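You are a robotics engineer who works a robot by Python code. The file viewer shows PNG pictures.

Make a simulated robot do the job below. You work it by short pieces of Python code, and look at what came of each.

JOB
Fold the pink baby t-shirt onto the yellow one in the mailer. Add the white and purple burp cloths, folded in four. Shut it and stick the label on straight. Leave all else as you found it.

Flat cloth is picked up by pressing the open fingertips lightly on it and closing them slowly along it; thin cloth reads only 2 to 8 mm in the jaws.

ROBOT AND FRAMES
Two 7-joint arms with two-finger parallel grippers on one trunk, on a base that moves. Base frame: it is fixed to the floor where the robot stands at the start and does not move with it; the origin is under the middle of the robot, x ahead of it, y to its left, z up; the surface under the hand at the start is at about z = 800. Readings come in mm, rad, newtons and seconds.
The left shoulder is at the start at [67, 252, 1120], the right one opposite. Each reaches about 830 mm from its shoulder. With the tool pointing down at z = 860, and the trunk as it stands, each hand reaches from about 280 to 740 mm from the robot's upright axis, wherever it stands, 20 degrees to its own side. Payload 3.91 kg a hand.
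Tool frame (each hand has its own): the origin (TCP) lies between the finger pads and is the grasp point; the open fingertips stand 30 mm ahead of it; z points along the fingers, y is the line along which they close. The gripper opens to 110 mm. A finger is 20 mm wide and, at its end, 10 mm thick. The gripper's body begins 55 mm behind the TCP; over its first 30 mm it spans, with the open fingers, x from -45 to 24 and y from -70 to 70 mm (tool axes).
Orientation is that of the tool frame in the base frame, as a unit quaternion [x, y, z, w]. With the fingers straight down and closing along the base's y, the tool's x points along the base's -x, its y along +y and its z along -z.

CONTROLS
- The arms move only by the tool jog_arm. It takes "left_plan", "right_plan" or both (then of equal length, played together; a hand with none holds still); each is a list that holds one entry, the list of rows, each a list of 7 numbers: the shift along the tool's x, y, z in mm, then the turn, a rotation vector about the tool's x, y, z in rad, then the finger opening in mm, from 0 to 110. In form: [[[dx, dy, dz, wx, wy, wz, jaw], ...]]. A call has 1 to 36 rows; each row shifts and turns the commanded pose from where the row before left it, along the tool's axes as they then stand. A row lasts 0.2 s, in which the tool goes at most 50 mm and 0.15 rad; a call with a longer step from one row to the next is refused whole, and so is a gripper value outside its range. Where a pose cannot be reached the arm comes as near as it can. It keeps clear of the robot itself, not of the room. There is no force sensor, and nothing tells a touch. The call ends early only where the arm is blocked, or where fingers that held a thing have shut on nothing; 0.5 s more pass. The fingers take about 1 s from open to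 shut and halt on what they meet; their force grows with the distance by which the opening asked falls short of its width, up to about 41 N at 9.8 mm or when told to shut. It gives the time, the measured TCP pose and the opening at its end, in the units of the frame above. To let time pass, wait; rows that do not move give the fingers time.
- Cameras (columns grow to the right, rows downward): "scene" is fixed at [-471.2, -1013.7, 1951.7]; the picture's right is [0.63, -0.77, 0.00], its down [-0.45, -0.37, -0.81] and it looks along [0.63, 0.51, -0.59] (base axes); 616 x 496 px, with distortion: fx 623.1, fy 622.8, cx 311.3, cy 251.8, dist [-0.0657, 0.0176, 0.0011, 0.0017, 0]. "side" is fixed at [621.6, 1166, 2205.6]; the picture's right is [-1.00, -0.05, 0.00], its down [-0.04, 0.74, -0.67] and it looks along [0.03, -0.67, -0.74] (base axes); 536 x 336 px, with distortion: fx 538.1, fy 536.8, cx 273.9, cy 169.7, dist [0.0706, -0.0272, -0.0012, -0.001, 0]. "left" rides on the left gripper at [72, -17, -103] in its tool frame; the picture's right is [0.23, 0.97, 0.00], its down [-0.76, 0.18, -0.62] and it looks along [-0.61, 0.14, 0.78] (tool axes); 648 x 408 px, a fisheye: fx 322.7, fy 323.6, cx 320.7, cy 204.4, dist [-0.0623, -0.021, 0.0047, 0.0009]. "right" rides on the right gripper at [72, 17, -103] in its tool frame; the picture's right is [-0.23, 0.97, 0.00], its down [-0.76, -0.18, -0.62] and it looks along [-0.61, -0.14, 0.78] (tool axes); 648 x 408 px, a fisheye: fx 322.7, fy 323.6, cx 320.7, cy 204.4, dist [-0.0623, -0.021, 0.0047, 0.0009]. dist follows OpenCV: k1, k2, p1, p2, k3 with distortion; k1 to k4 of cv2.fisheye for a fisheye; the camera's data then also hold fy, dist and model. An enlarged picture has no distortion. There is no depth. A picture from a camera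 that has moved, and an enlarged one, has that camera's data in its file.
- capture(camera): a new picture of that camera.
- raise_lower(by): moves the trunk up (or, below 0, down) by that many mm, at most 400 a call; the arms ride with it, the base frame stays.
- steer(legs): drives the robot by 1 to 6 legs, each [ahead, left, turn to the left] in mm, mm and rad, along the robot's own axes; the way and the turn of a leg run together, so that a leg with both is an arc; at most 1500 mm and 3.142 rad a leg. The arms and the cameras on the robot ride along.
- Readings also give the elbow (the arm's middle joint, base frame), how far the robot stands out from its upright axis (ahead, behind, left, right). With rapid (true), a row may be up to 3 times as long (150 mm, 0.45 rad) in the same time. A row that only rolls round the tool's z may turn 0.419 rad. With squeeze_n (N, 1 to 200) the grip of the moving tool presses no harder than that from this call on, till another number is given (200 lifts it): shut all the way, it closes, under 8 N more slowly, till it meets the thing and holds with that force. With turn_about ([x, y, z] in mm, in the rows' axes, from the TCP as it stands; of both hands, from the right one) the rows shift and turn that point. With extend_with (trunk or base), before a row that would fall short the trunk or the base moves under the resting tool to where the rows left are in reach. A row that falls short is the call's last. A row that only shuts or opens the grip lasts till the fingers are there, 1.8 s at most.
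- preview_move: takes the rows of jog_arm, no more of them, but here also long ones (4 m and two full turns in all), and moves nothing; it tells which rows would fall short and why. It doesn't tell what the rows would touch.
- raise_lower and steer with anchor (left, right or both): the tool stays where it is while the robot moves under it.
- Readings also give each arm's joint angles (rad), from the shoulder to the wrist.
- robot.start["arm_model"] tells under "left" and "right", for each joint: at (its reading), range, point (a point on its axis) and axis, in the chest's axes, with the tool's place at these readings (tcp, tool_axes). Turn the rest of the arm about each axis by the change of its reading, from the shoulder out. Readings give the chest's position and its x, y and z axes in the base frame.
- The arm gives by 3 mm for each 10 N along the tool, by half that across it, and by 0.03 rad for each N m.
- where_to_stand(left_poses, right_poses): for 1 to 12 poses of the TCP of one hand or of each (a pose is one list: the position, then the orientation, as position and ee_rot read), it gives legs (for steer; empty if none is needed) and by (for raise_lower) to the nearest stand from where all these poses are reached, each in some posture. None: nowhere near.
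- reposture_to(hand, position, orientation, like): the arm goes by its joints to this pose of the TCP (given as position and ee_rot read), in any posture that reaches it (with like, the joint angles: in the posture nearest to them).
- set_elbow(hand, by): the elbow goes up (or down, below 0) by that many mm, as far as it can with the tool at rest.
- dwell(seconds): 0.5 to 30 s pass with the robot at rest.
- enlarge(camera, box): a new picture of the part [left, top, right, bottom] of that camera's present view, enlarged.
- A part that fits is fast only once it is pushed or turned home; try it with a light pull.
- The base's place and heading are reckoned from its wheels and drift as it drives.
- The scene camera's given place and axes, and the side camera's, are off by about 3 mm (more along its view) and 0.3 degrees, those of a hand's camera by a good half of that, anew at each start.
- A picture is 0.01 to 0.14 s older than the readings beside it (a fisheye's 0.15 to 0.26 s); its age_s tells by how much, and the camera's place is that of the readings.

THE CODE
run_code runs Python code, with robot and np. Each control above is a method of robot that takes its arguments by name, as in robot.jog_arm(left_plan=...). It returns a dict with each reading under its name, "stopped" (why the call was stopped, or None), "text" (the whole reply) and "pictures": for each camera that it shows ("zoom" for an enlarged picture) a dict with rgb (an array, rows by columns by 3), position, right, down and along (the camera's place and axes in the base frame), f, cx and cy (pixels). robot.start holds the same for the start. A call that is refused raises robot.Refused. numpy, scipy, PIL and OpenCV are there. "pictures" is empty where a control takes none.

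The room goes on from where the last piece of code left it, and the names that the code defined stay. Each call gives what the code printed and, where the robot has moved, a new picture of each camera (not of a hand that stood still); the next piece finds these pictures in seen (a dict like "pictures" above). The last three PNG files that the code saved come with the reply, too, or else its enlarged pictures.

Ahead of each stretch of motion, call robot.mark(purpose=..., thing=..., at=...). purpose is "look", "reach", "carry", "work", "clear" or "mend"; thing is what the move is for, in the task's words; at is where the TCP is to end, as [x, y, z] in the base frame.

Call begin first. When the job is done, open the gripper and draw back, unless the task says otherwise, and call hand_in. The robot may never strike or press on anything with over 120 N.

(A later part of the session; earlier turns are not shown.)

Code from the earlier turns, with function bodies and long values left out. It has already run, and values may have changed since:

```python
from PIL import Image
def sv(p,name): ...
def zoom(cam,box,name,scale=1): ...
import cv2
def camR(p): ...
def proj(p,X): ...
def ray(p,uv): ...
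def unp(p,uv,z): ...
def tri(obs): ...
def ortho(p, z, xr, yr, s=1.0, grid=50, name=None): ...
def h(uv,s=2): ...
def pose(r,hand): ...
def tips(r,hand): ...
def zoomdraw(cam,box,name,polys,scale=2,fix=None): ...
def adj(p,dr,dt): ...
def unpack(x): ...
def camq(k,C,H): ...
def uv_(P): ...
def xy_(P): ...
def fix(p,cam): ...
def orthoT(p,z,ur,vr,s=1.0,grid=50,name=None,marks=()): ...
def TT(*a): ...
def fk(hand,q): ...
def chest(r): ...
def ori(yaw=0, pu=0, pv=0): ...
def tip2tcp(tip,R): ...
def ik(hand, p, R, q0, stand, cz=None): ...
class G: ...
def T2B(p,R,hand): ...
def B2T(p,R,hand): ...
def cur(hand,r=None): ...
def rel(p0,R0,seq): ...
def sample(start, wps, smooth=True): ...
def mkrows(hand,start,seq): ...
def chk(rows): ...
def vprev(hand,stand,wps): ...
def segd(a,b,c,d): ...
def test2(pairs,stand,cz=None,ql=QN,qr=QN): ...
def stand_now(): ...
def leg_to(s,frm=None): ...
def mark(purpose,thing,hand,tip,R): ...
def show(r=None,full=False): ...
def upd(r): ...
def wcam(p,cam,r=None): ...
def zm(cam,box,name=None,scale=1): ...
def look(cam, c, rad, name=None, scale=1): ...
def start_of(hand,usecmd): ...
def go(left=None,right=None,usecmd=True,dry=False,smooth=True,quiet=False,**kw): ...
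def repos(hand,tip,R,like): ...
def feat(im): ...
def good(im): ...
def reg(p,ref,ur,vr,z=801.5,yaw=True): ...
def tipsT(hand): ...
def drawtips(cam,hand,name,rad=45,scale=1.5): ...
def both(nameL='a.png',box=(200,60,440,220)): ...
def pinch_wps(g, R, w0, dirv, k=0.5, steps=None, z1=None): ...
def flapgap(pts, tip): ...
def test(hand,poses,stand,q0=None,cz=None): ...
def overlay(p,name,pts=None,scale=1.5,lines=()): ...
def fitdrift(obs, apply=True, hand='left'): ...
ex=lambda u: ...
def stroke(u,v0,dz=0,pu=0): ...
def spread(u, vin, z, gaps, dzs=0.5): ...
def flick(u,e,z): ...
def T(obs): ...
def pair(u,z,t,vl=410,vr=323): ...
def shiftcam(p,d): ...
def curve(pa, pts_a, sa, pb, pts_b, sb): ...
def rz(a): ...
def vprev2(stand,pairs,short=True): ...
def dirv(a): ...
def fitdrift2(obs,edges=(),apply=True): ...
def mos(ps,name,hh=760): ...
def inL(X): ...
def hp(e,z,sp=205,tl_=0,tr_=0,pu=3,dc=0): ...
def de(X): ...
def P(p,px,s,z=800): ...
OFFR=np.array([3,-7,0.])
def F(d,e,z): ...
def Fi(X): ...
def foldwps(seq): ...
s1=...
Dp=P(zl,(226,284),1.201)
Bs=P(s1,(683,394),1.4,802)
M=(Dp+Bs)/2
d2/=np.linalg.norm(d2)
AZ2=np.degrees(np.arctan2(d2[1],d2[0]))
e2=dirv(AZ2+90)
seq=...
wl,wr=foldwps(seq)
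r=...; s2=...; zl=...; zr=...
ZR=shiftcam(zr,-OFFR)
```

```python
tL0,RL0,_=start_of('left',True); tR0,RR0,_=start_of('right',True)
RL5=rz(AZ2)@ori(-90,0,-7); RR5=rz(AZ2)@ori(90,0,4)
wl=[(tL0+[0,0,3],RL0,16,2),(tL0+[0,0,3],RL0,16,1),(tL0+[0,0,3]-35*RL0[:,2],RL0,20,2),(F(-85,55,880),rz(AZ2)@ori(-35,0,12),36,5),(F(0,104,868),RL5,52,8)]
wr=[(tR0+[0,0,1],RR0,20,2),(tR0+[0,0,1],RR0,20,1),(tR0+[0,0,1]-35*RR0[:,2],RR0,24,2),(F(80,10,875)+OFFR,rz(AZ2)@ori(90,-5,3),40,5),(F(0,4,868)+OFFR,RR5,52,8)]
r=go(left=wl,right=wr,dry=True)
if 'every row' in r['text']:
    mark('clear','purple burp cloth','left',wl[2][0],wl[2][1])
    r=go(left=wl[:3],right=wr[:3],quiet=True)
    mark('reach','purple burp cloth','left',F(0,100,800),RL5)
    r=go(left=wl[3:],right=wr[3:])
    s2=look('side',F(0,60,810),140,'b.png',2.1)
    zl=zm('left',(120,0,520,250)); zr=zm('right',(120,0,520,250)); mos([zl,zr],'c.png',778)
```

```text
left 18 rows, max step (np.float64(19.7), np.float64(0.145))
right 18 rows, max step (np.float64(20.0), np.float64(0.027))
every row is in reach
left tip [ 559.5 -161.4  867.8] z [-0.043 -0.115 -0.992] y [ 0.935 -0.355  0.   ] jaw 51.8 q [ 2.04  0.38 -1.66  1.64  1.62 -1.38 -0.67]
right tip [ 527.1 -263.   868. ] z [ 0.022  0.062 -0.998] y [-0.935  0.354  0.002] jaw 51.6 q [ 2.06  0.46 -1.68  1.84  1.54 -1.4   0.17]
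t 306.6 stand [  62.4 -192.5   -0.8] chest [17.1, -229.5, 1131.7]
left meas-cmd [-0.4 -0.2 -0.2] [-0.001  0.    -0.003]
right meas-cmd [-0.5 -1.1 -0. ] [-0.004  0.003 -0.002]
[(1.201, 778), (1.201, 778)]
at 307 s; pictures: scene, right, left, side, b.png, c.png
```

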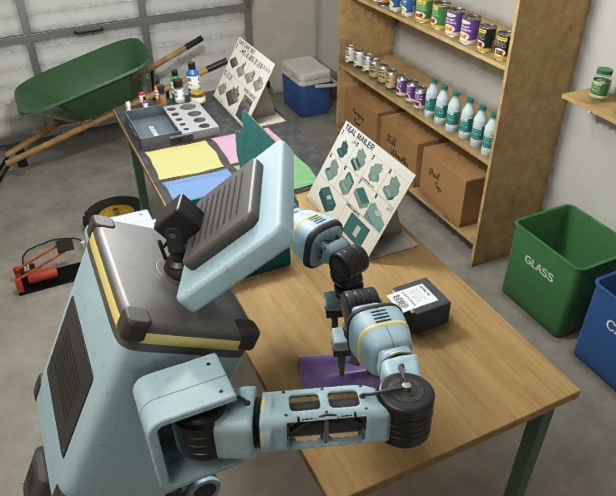

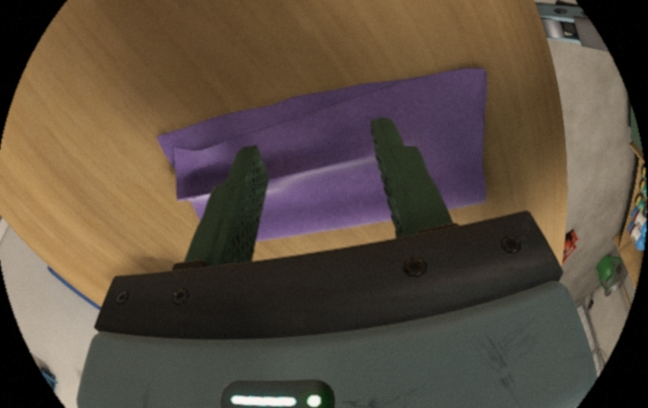

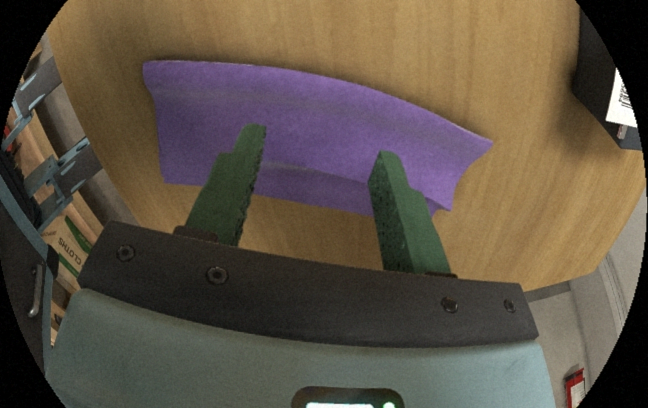

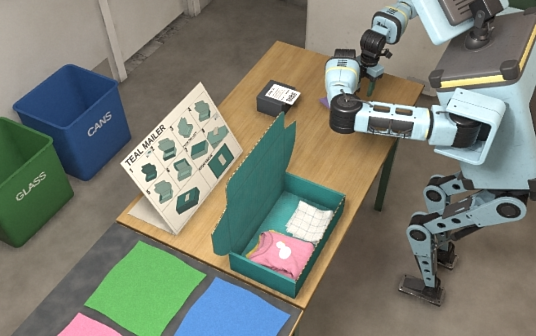

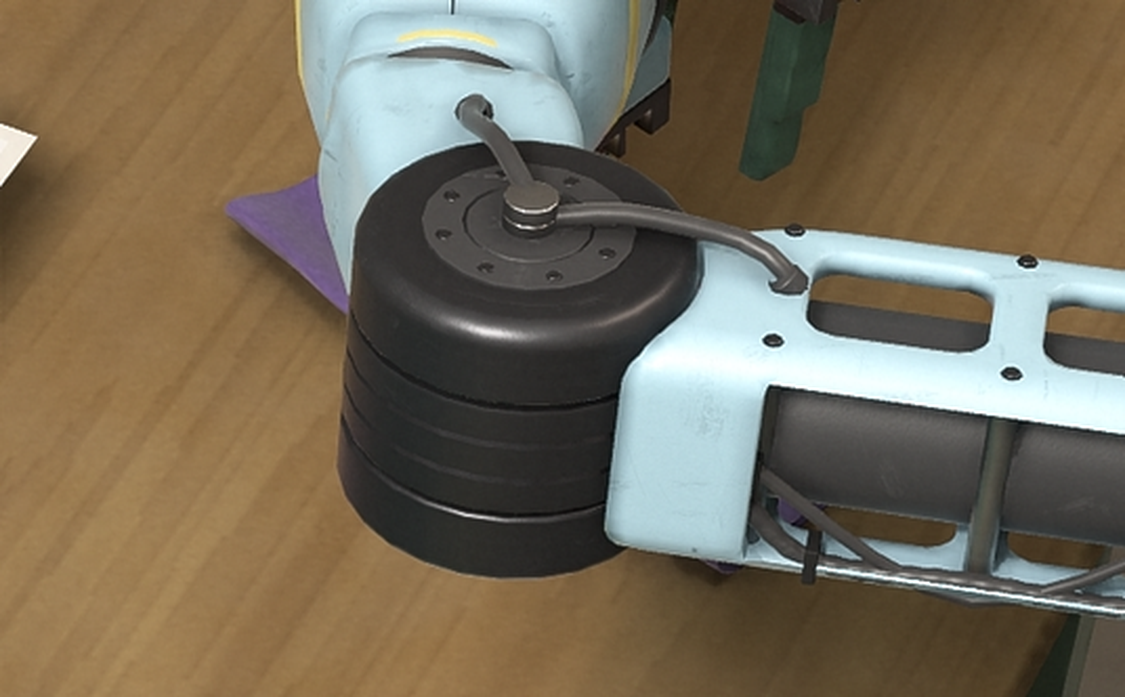

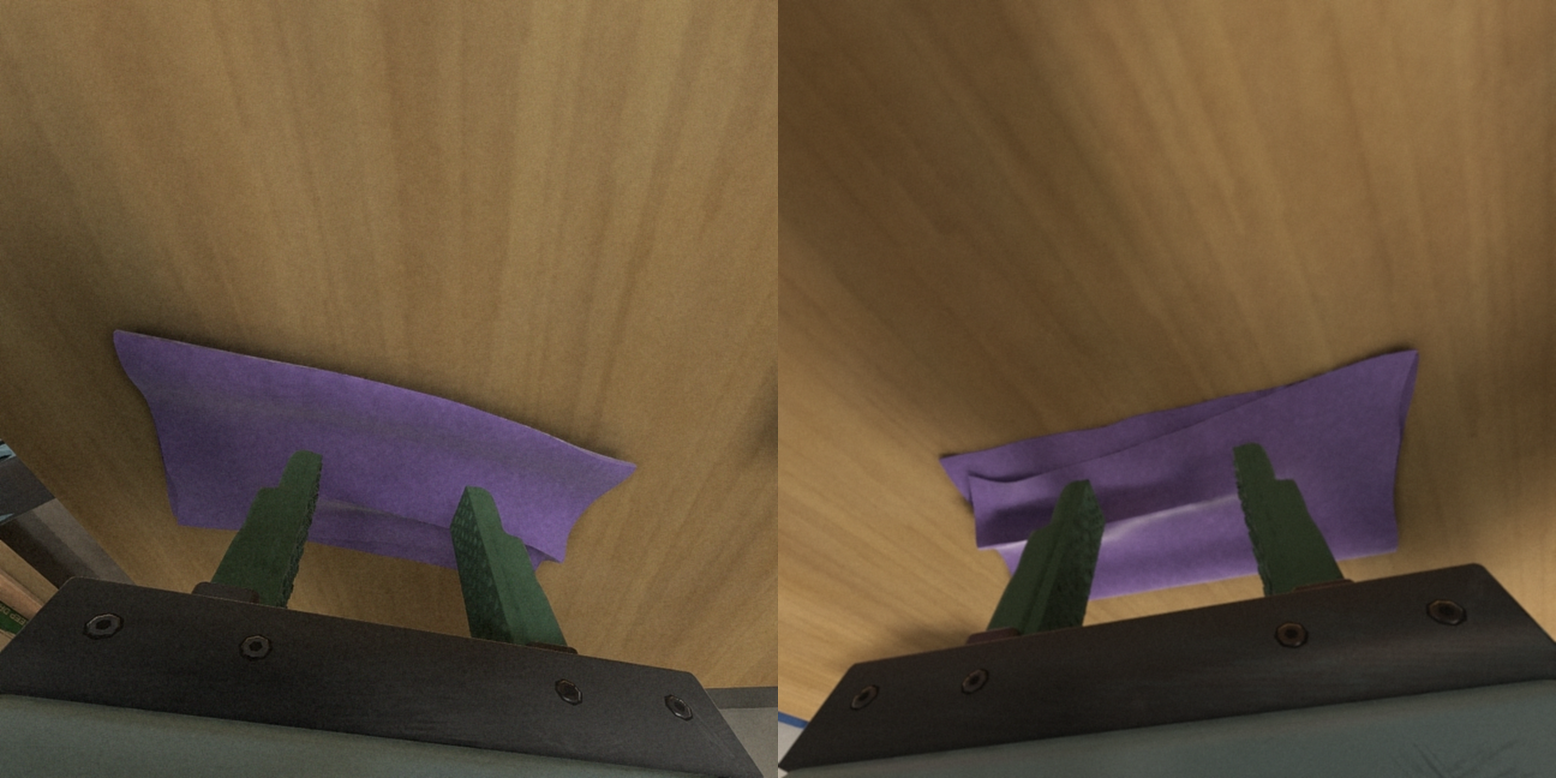

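```python
def orthoF(p,z,dr=(-140,140),er=(-25,135),s=4,grid=20):
    ds=np.arange(dr[1],dr[0],-1/s); es=np.arange(er[0],er[1],1/s)[::-1]
    Dg,Eg=np.meshgrid(ds[::-1],es); X=M+Dg[...,None]*d2+Eg[...,None]*e2; X[...,2]=z
    uv=proj(p,xy_(X)).astype(np.float32); im=cv2.remap(p['rgb'],uv[...,0],uv[...,1],cv2.INTER_CUBIC).copy(); ov=im.copy()
    for x in range(-140,141,grid):
        c=int((x-dr[0])*s); cv2.line(ov,(c,0),(c,im.shape[0]),(255,255,255),1); cv2.putText(im,str(x),(c+2,12),0,.45,(255,255,0),1); cv2.putText(ov,str(x),(c+2,12),0,.45,(255,255,0),1)
    for y in range(-20,141,grid):
        r_=int((er[1]-y)*s); cv2.line(ov,(0,r_),(im.shape[1],r_),(255,255,255),1); cv2.putText(im,str(y),(2,r_-2),0,.45,(255,255,0),1); cv2.putText(ov,str(y),(2,r_-2),0,.45,(255,255,0),1)
    return cv2.addWeighted(im,.75,ov,.25,0)
zr=zm('right',(150,55,495,250)); zl=zm('left',(135,45,500,235))
Image.fromarray(orthoF(shiftcam(zr,-OFFR),801)).save('a.png'); Image.fromarray(orthoF(zl,803)).save('b.png')
z3=zm('right',(150,100,300,230),'c.png',1.4)
```

```text
at 307 s; pictures: a.png, b.png, c.png
```

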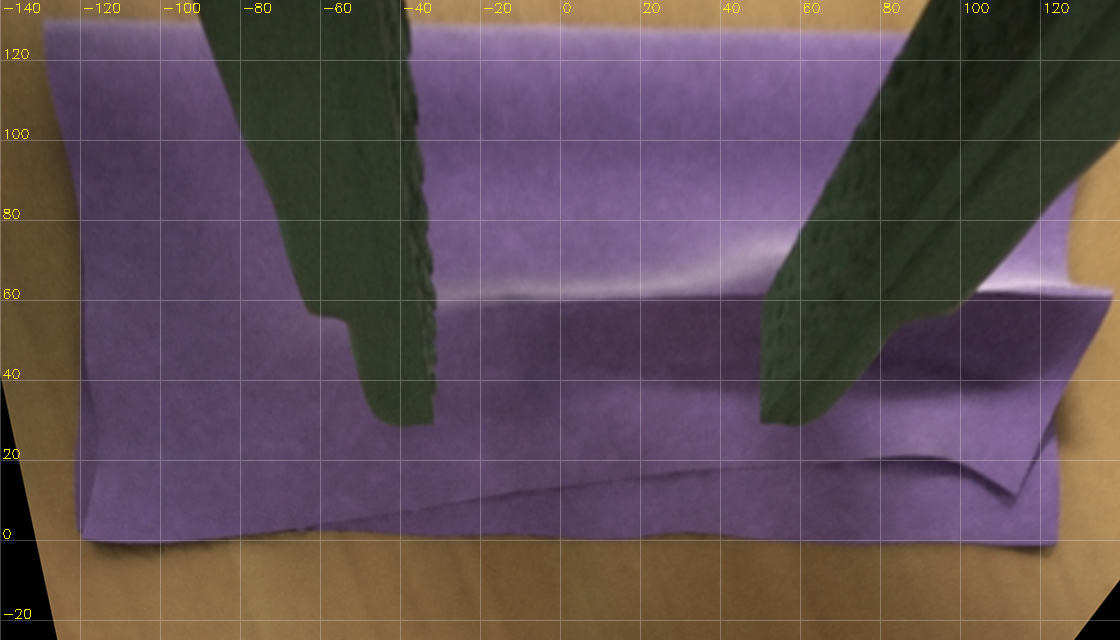

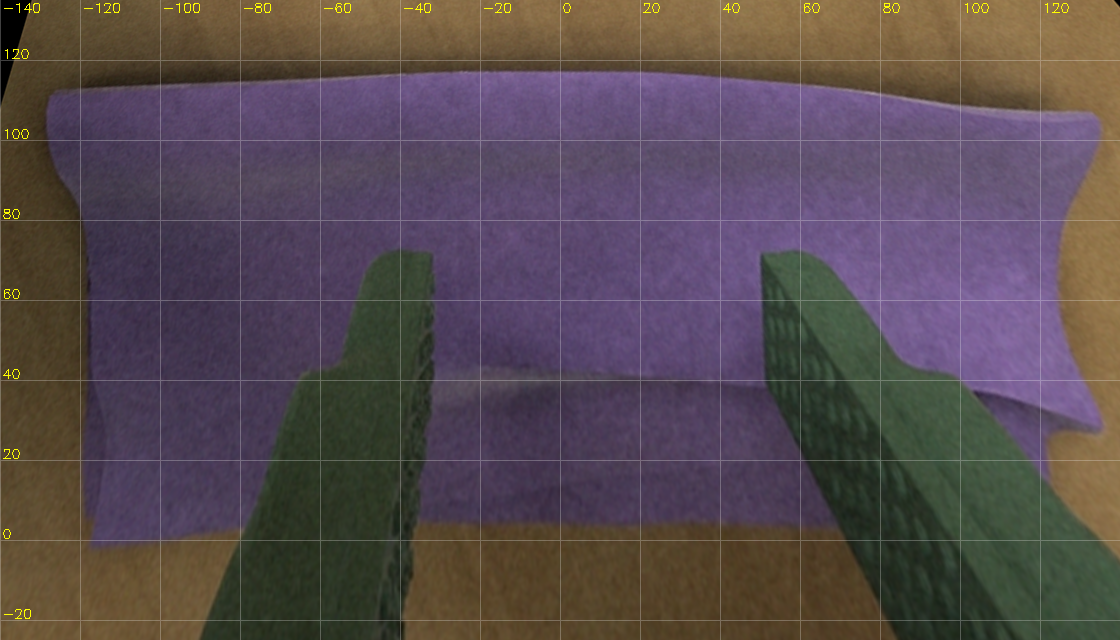

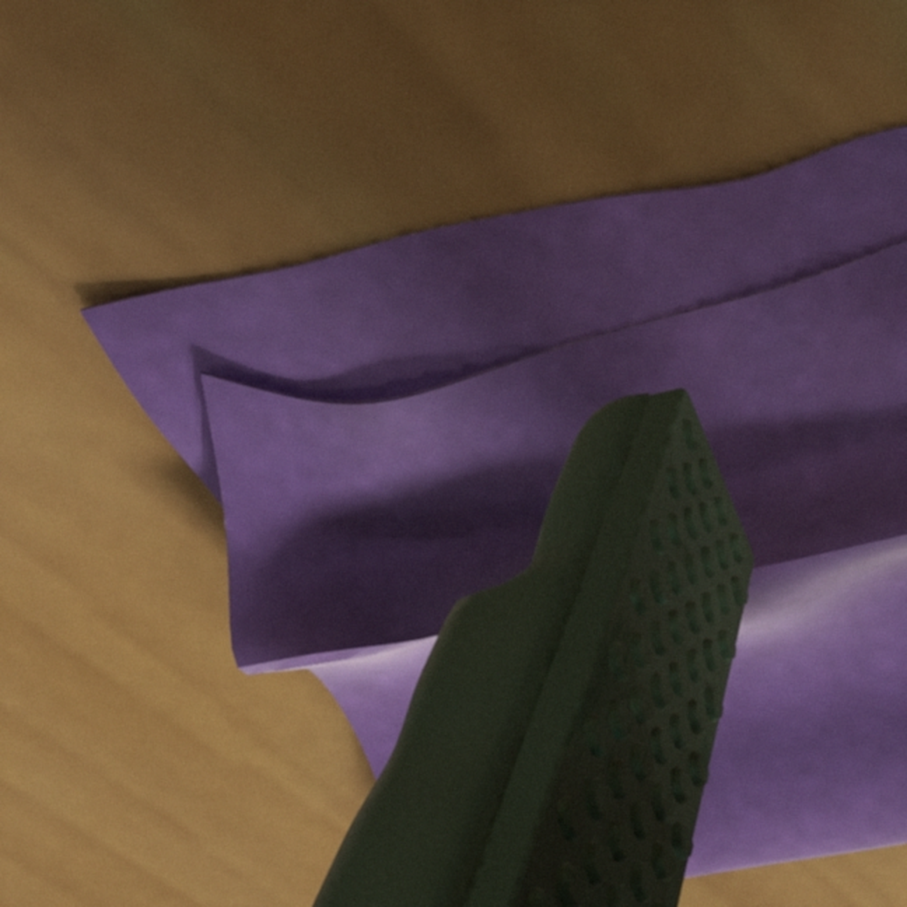

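```python
RR6=rz(AZ2+5)@ori(90,0,4); RL6=rz(AZ2)@ori(-90,0,-7)
gL=F(0.5,104,799.2); gR=F(0.5,13.5,799.6)+OFFR
wl=[(gL+[0,0,14],RL6,50,3),(gL,RL6,50,3)]; wr=[(gR+[0,0,14],RR6,50,3),(gR,RR6,50,3)]
r=go(left=wl,right=wr,dry=True)
if 'every row' in r['text']:
    mark('reach','purple burp cloth','left',gL,RL6)
    r=go(left=wl,right=wr)
    zl=zm('left',(200,50,440,220)); zr=zm('right',(200,50,440,220)); mos([zl,zr],'c.png',778)
```

```text
left 6 rows, max step (np.float64(23.7), np.float64(0.0))
right 6 rows, max step (np.float64(23.9), np.float64(0.029))
every row is in reach
left tip [ 560.3 -161.9  799.7] z [-0.043 -0.115 -0.992] y [ 0.936 -0.353  0.   ] jaw 48.7 q [ 1.95  0.36 -1.72  1.59  1.54 -1.29 -0.68]
right tip [ 531.5 -254.   800.6] z [ 0.019  0.065 -0.998] y [-0.963  0.27  -0.   ] jaw 49.7 q [ 1.97  0.41 -1.76  1.77  1.44 -1.3   0.07]
t 308.4 stand [  62.4 -192.5   -0.8] chest [17.2, -229.6, 1129.6]
left meas-cmd [-0.1 -0.5  0.5] [-0.001  0.    -0.001]
right meas-cmd [-0.1 -0.9  1. ] [-0.002  0.    -0.   ]
[(1.201, 778), (1.201, 778)]
at 308 s; pictures: scene, right, left, side, c.png
```

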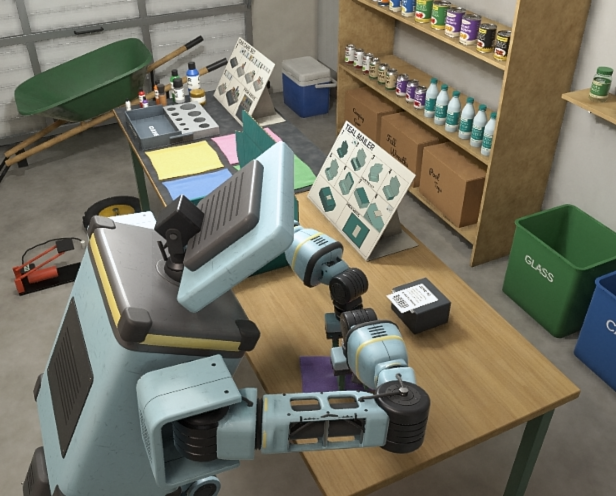

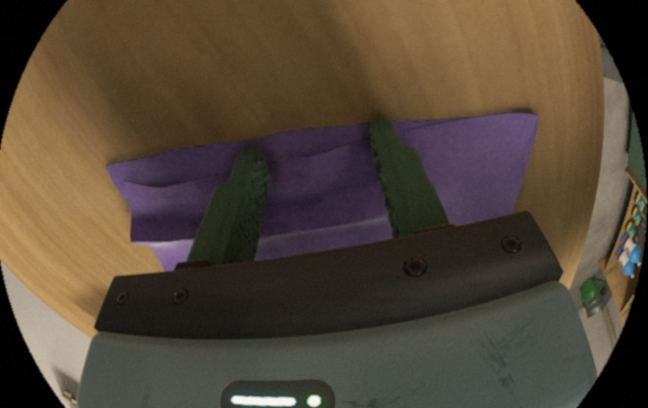

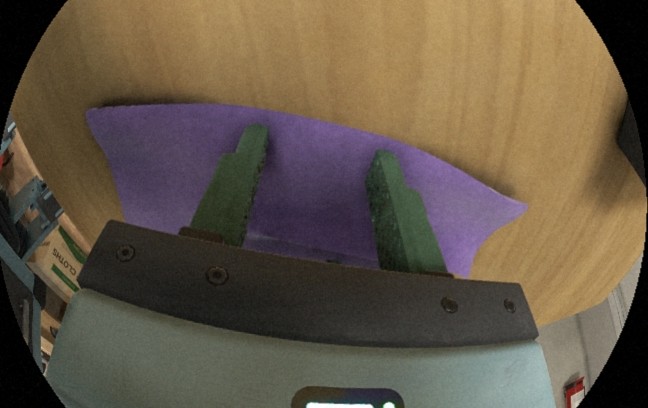

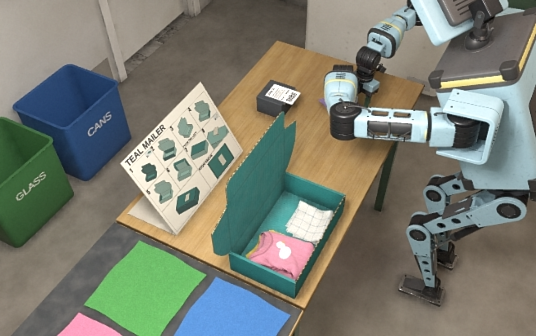

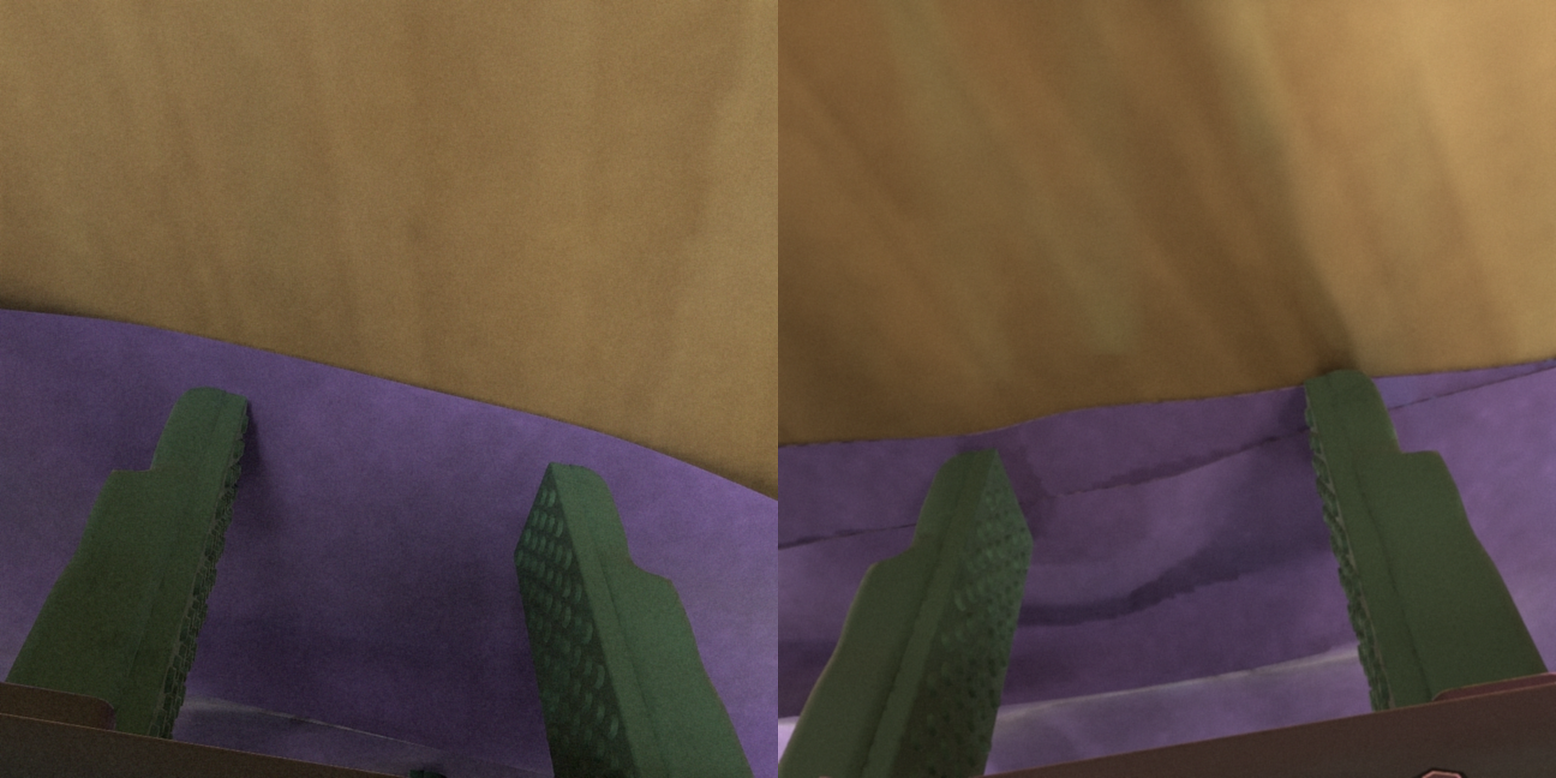

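```python
gL2=gL+[0,0,-1.3]; gR2=gR+[0,0,-0.9]
js=[50,45,40,34,28,22,16,11,6,0,0]
r=go(left=[(gL2,RL6,j,1) for j in js],right=[(gR2,RR6,j,1) for j in js])
zl=zm('left',(200,50,440,220)); zr=zm('right',(200,50,440,220)); mos([zl,zr],'c.png',778)
```

```text
left tip [ 559.9 -162.4  799.7] z [-0.04  -0.115 -0.993] y [ 0.936 -0.353  0.003] jaw 2.4 q [ 1.95  0.36 -1.72  1.6   1.53 -1.29 -0.68]
right tip [ 531.2 -253.6  800.4] z [ 0.02   0.067 -0.998] y [-0.963  0.269 -0.001] jaw 1.7 q [ 1.97  0.41 -1.76  1.77  1.44 -1.3   0.07]
t 327.2 stand [  62.5 -192.5   -0.8] chest [17.2, -229.5, 1129.6]
left meas-cmd [-0.6 -1.1  1.8] [-0.001 -0.003 -0.001]
right meas-cmd [-0.3 -0.6  1.7] [-0.    -0.001  0.   ]
[(1.201, 778), (1.201, 778)]
at 327 s; pictures: scene, right, left, side, c.png
```

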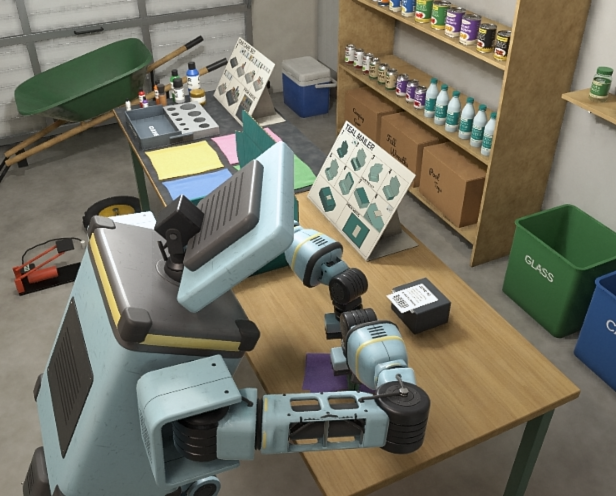

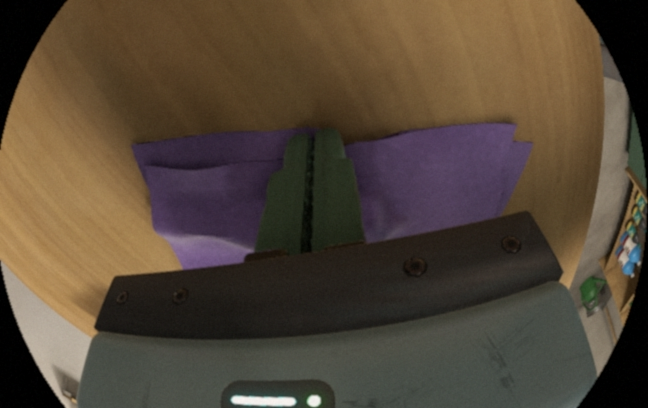

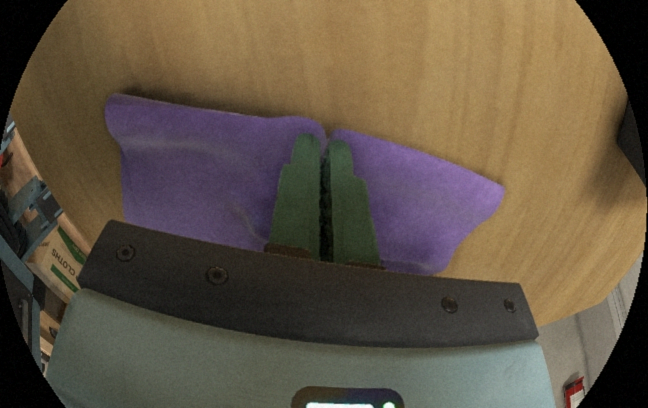

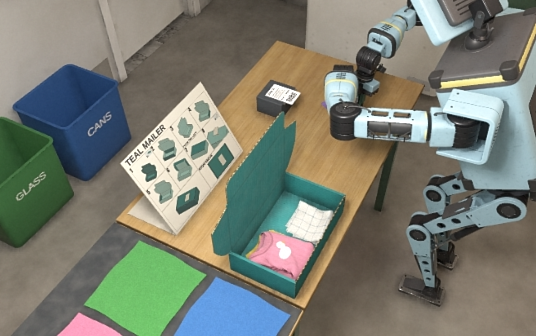

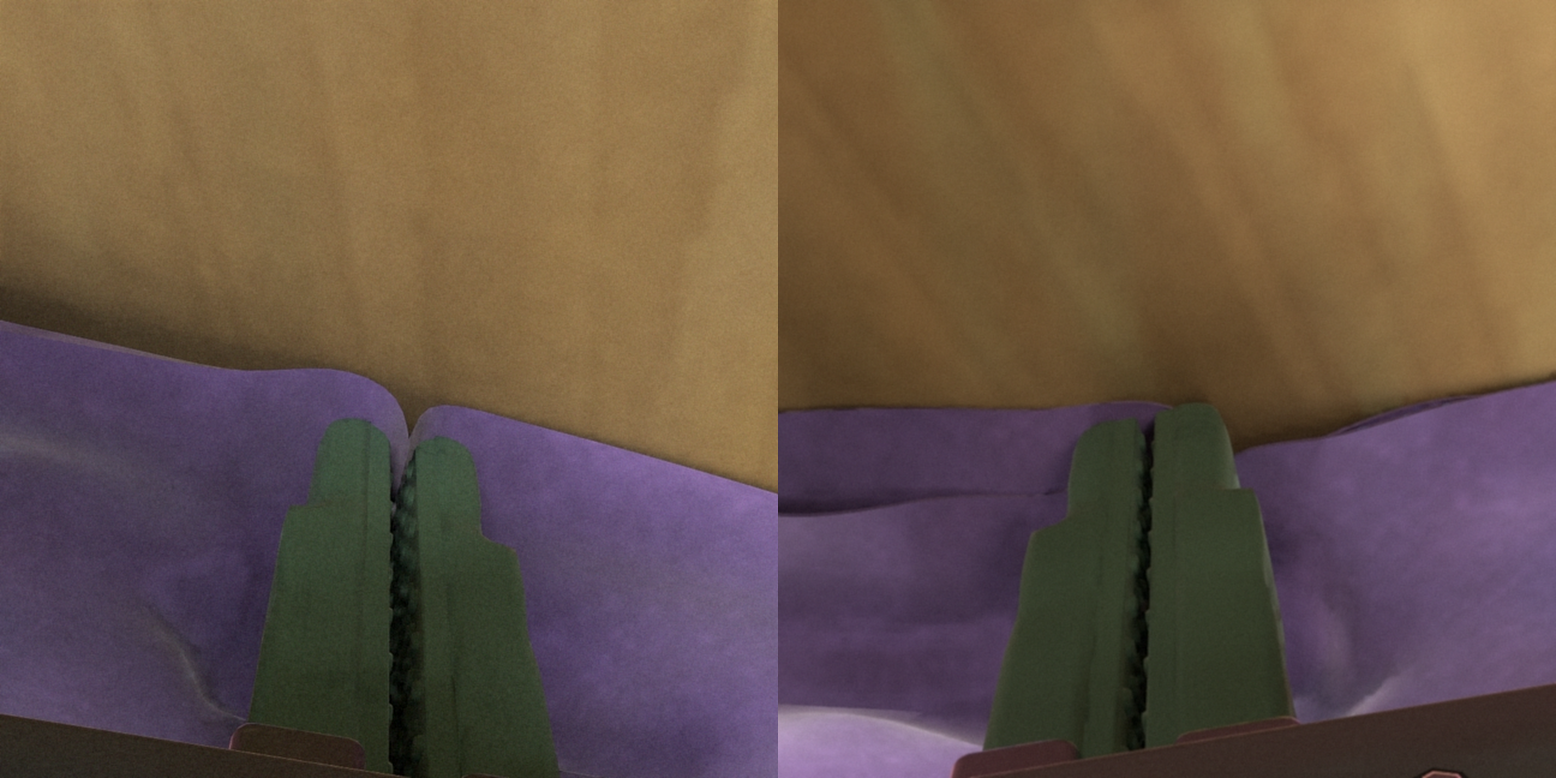

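```python
zr=zm('right',(120,100,545,280)); zl=zm('left',(95,80,515,280))
Image.fromarray(np.vstack([orthoF(shiftcam(zr,-OFFR),801,er=(-25,95)),orthoF(zl,803,er=(20,140))])).save('a.png')
z3=zm('right',(280,105,420,215),'b.png',1.5)
z4=look('scene',F(-40,50,805),75,'c.png',1.5)
```

```text
at 327 s; pictures: a.png, b.png, c.png
```

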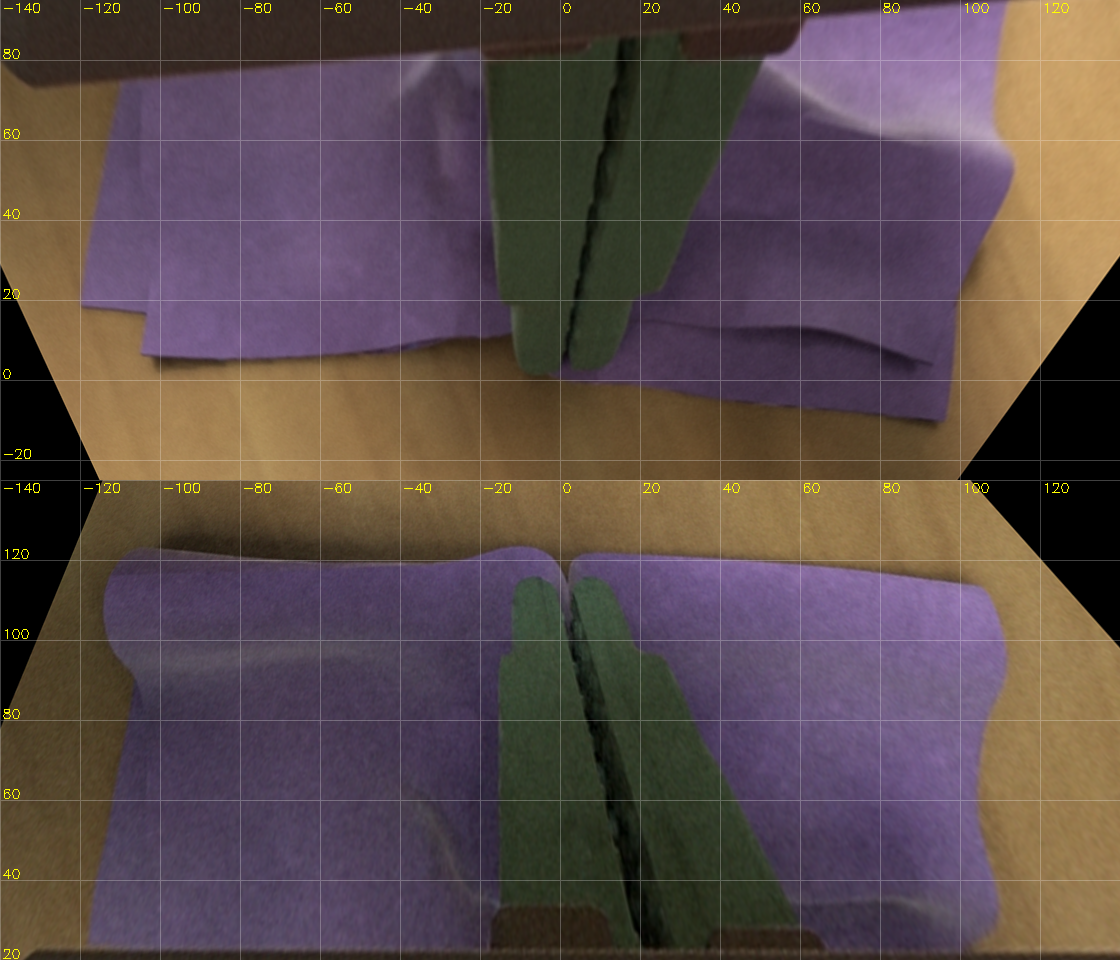

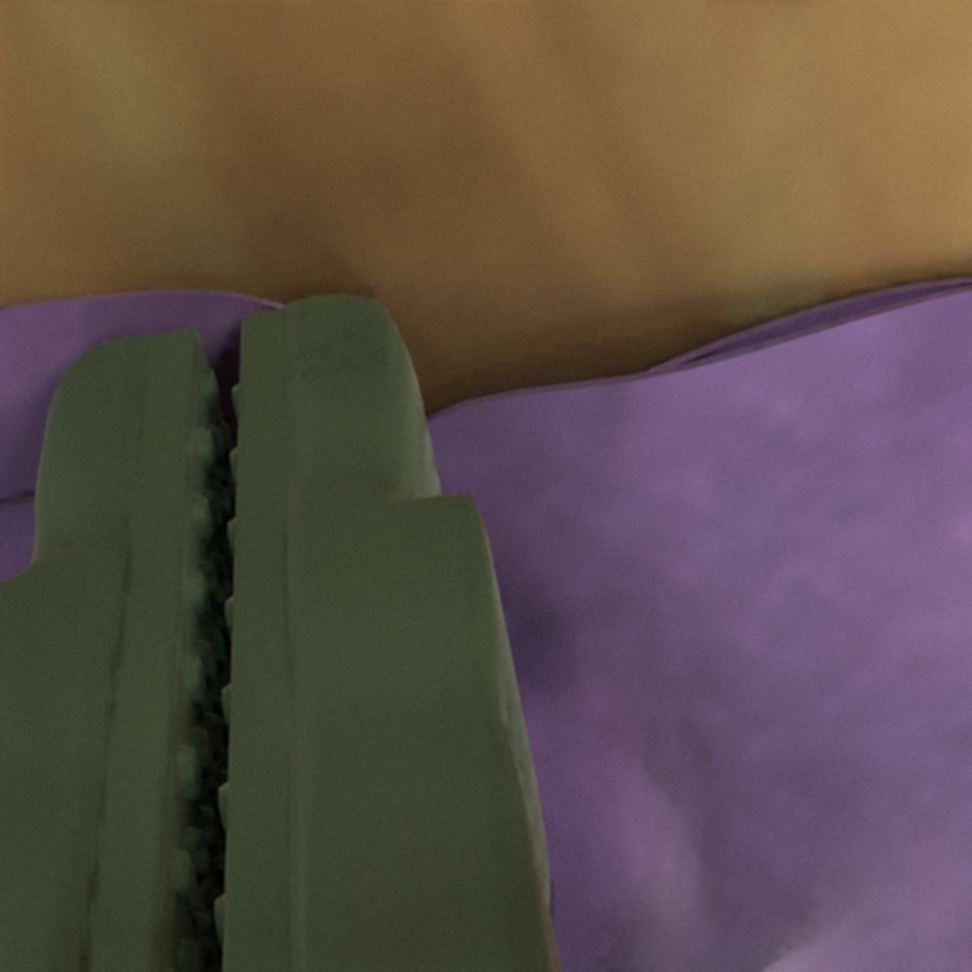

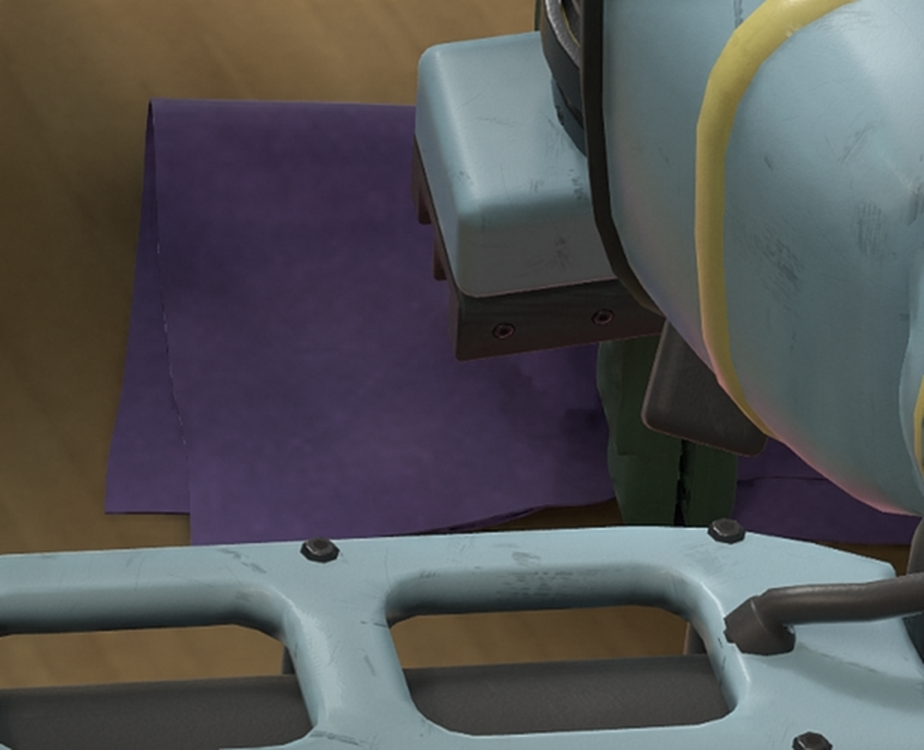

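```python
mark('mend','purple burp cloth','right',gR2,RR6)
gR3=gR+[0,0,-0.3]
r=go(right=[(gR3,RR6,j,1) for j in [8,16,24,32,40,46,46]])
zr=zm('right',(100,90,560,280)); Image.fromarray(orthoF(shiftcam(zr,-OFFR),801,er=(-25,95))).save('a.png')
z3=zm('right',(220,90,420,215),'b.png',1.5)
```

```text
left tip [ 559.9 -162.5  799.7] z [-0.04  -0.115 -0.993] y [ 0.937 -0.351  0.003] jaw 2.4 q [ 1.95  0.36 -1.72  1.6   1.53 -1.29 -0.68]
right tip [ 530.8 -254.   800.4] z [ 0.019  0.07  -0.997] y [-0.964  0.267 -0.   ] jaw 45.8 q [ 1.97  0.41 -1.76  1.77  1.43 -1.3   0.07]
t 339.4 stand [  62.4 -192.5   -0.8] chest [17.2, -229.5, 1129.6]
right meas-cmd [-0.8 -1.   1.1] [ 0.003 -0.001  0.002]
at 339 s; pictures: scene, right, side, a.png, b.png
```

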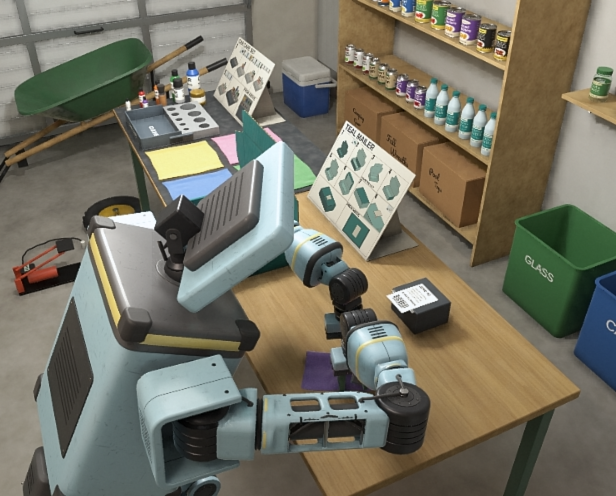

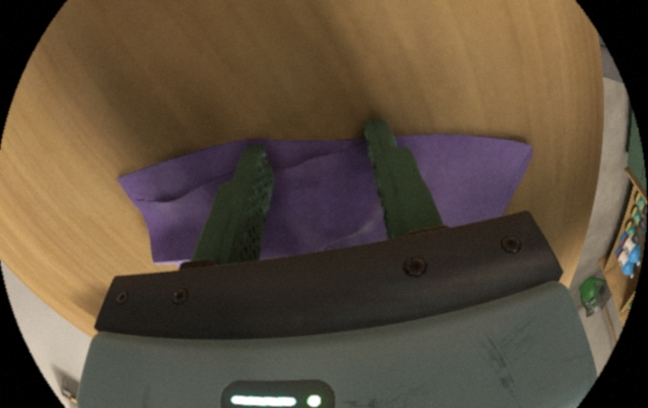

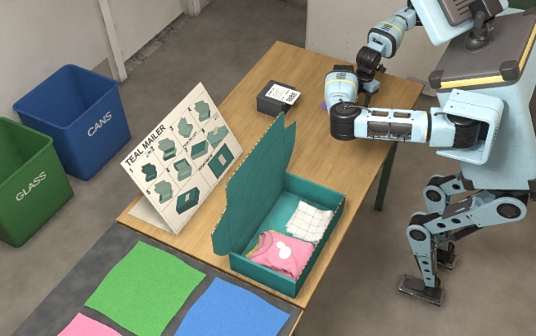

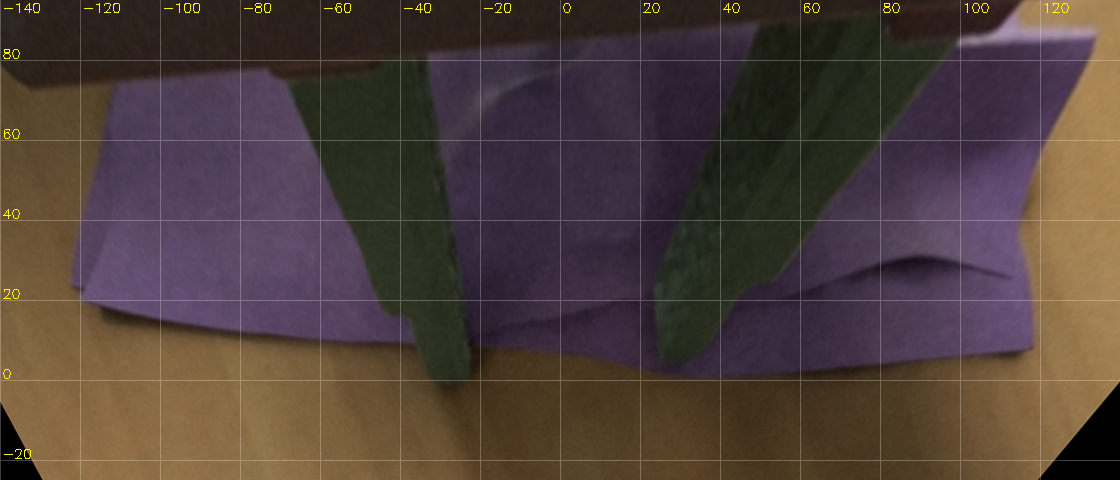

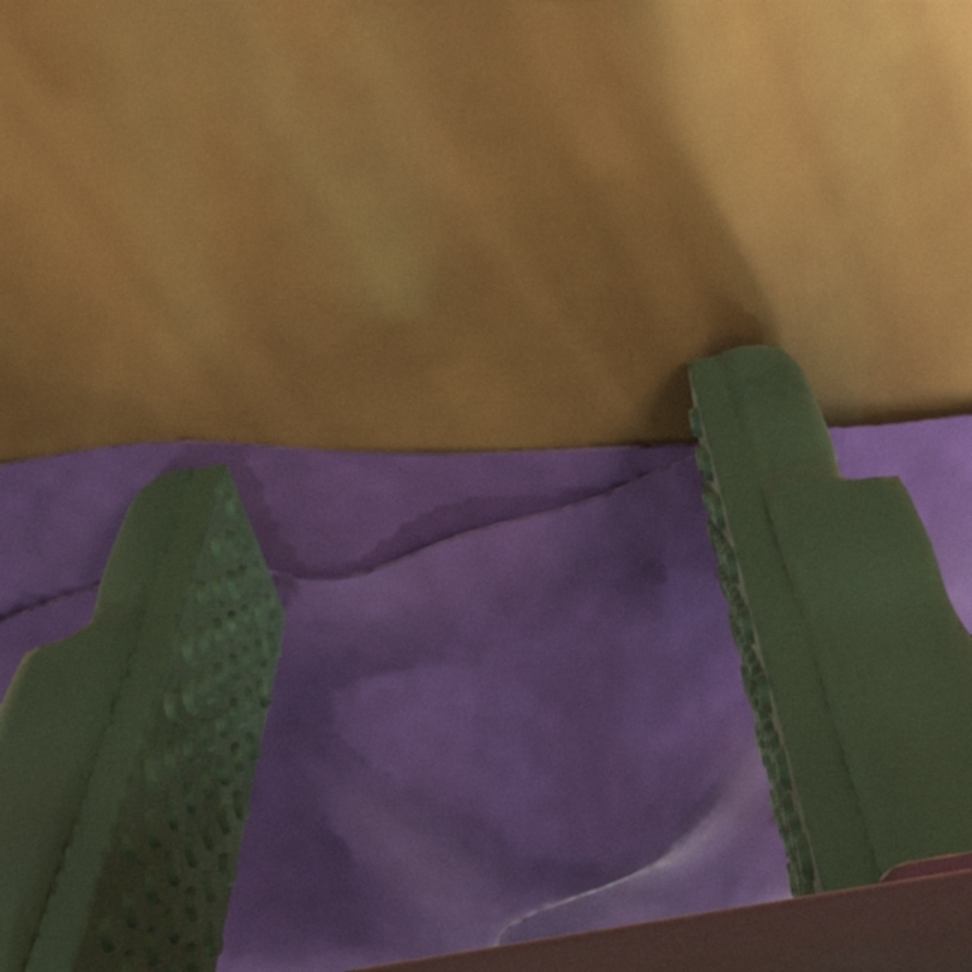

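```python
RL7=rz(AZ2)@ori(-90,0,-12); RR7=rz(AZ2+2)@ori(90,0,0.8); d7=dirv(AZ2+2)
gL3=gL+[0,0,10]
g0=F(-2,16,798.6)+OFFR
wr=[(gR+[0,0,8],RR6,48,2),(g0+[0,0,9],RR7,62,3),(g0,RR7,62,3)]+[(g0-d7*(62-j)/2,RR7,j,1) for j in (58,54,50,46,42,42)]
wl=[(gL+[0,0,4],rz(AZ2)@ori(-90,0,-10),0,2),(gL3,RL7,0,3),(gL3,RL7,0,9)]
r=go(left=wl,right=wr,dry=True)
if 'every row' in r['text']:
    mark('mend','purple burp cloth','right',g0,RR7)
    r=go(left=wl,right=wr)
    zr=zm('right',(100,90,560,280)); Image.fromarray(orthoF(shiftcam(zr,-OFFR),801,er=(-25,95))).save('a.png')
    z3=zm('right',(220,90,420,215),'b.png',1.5)
```

```text
left 14 rows, max step (np.float64(2.8), np.float64(0.026))
right 14 rows, max step (np.float64(5.6), np.float64(0.026))
every row is in reach
left tip [ 560.4 -162.1  809.5] z [-0.071 -0.192 -0.979] y [ 0.936 -0.353  0.001] jaw 2.4 q [ 1.93  0.4  -1.68  1.6   1.58 -1.26 -0.73]
right tip [ 521.4 -247.9  800.4] z [ 0.009  0.013 -1.   ] y [-0.947  0.322 -0.004] jaw 42.0 q [ 1.97  0.36 -1.76  1.77  1.44 -1.36  0.17]
t 342.3 stand [  62.4 -192.5   -0.8] chest [17.4, -229.7, 1129.6]
left meas-cmd [-0.1 -0.9  0.4] [ 0.003 -0.003 -0.001]
right meas-cmd [ 0.7 -1.3  1.8] [ 0.    -0.005 -0.003]
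at 342 s; pictures: scene, right, left, side, a.png, b.png
```

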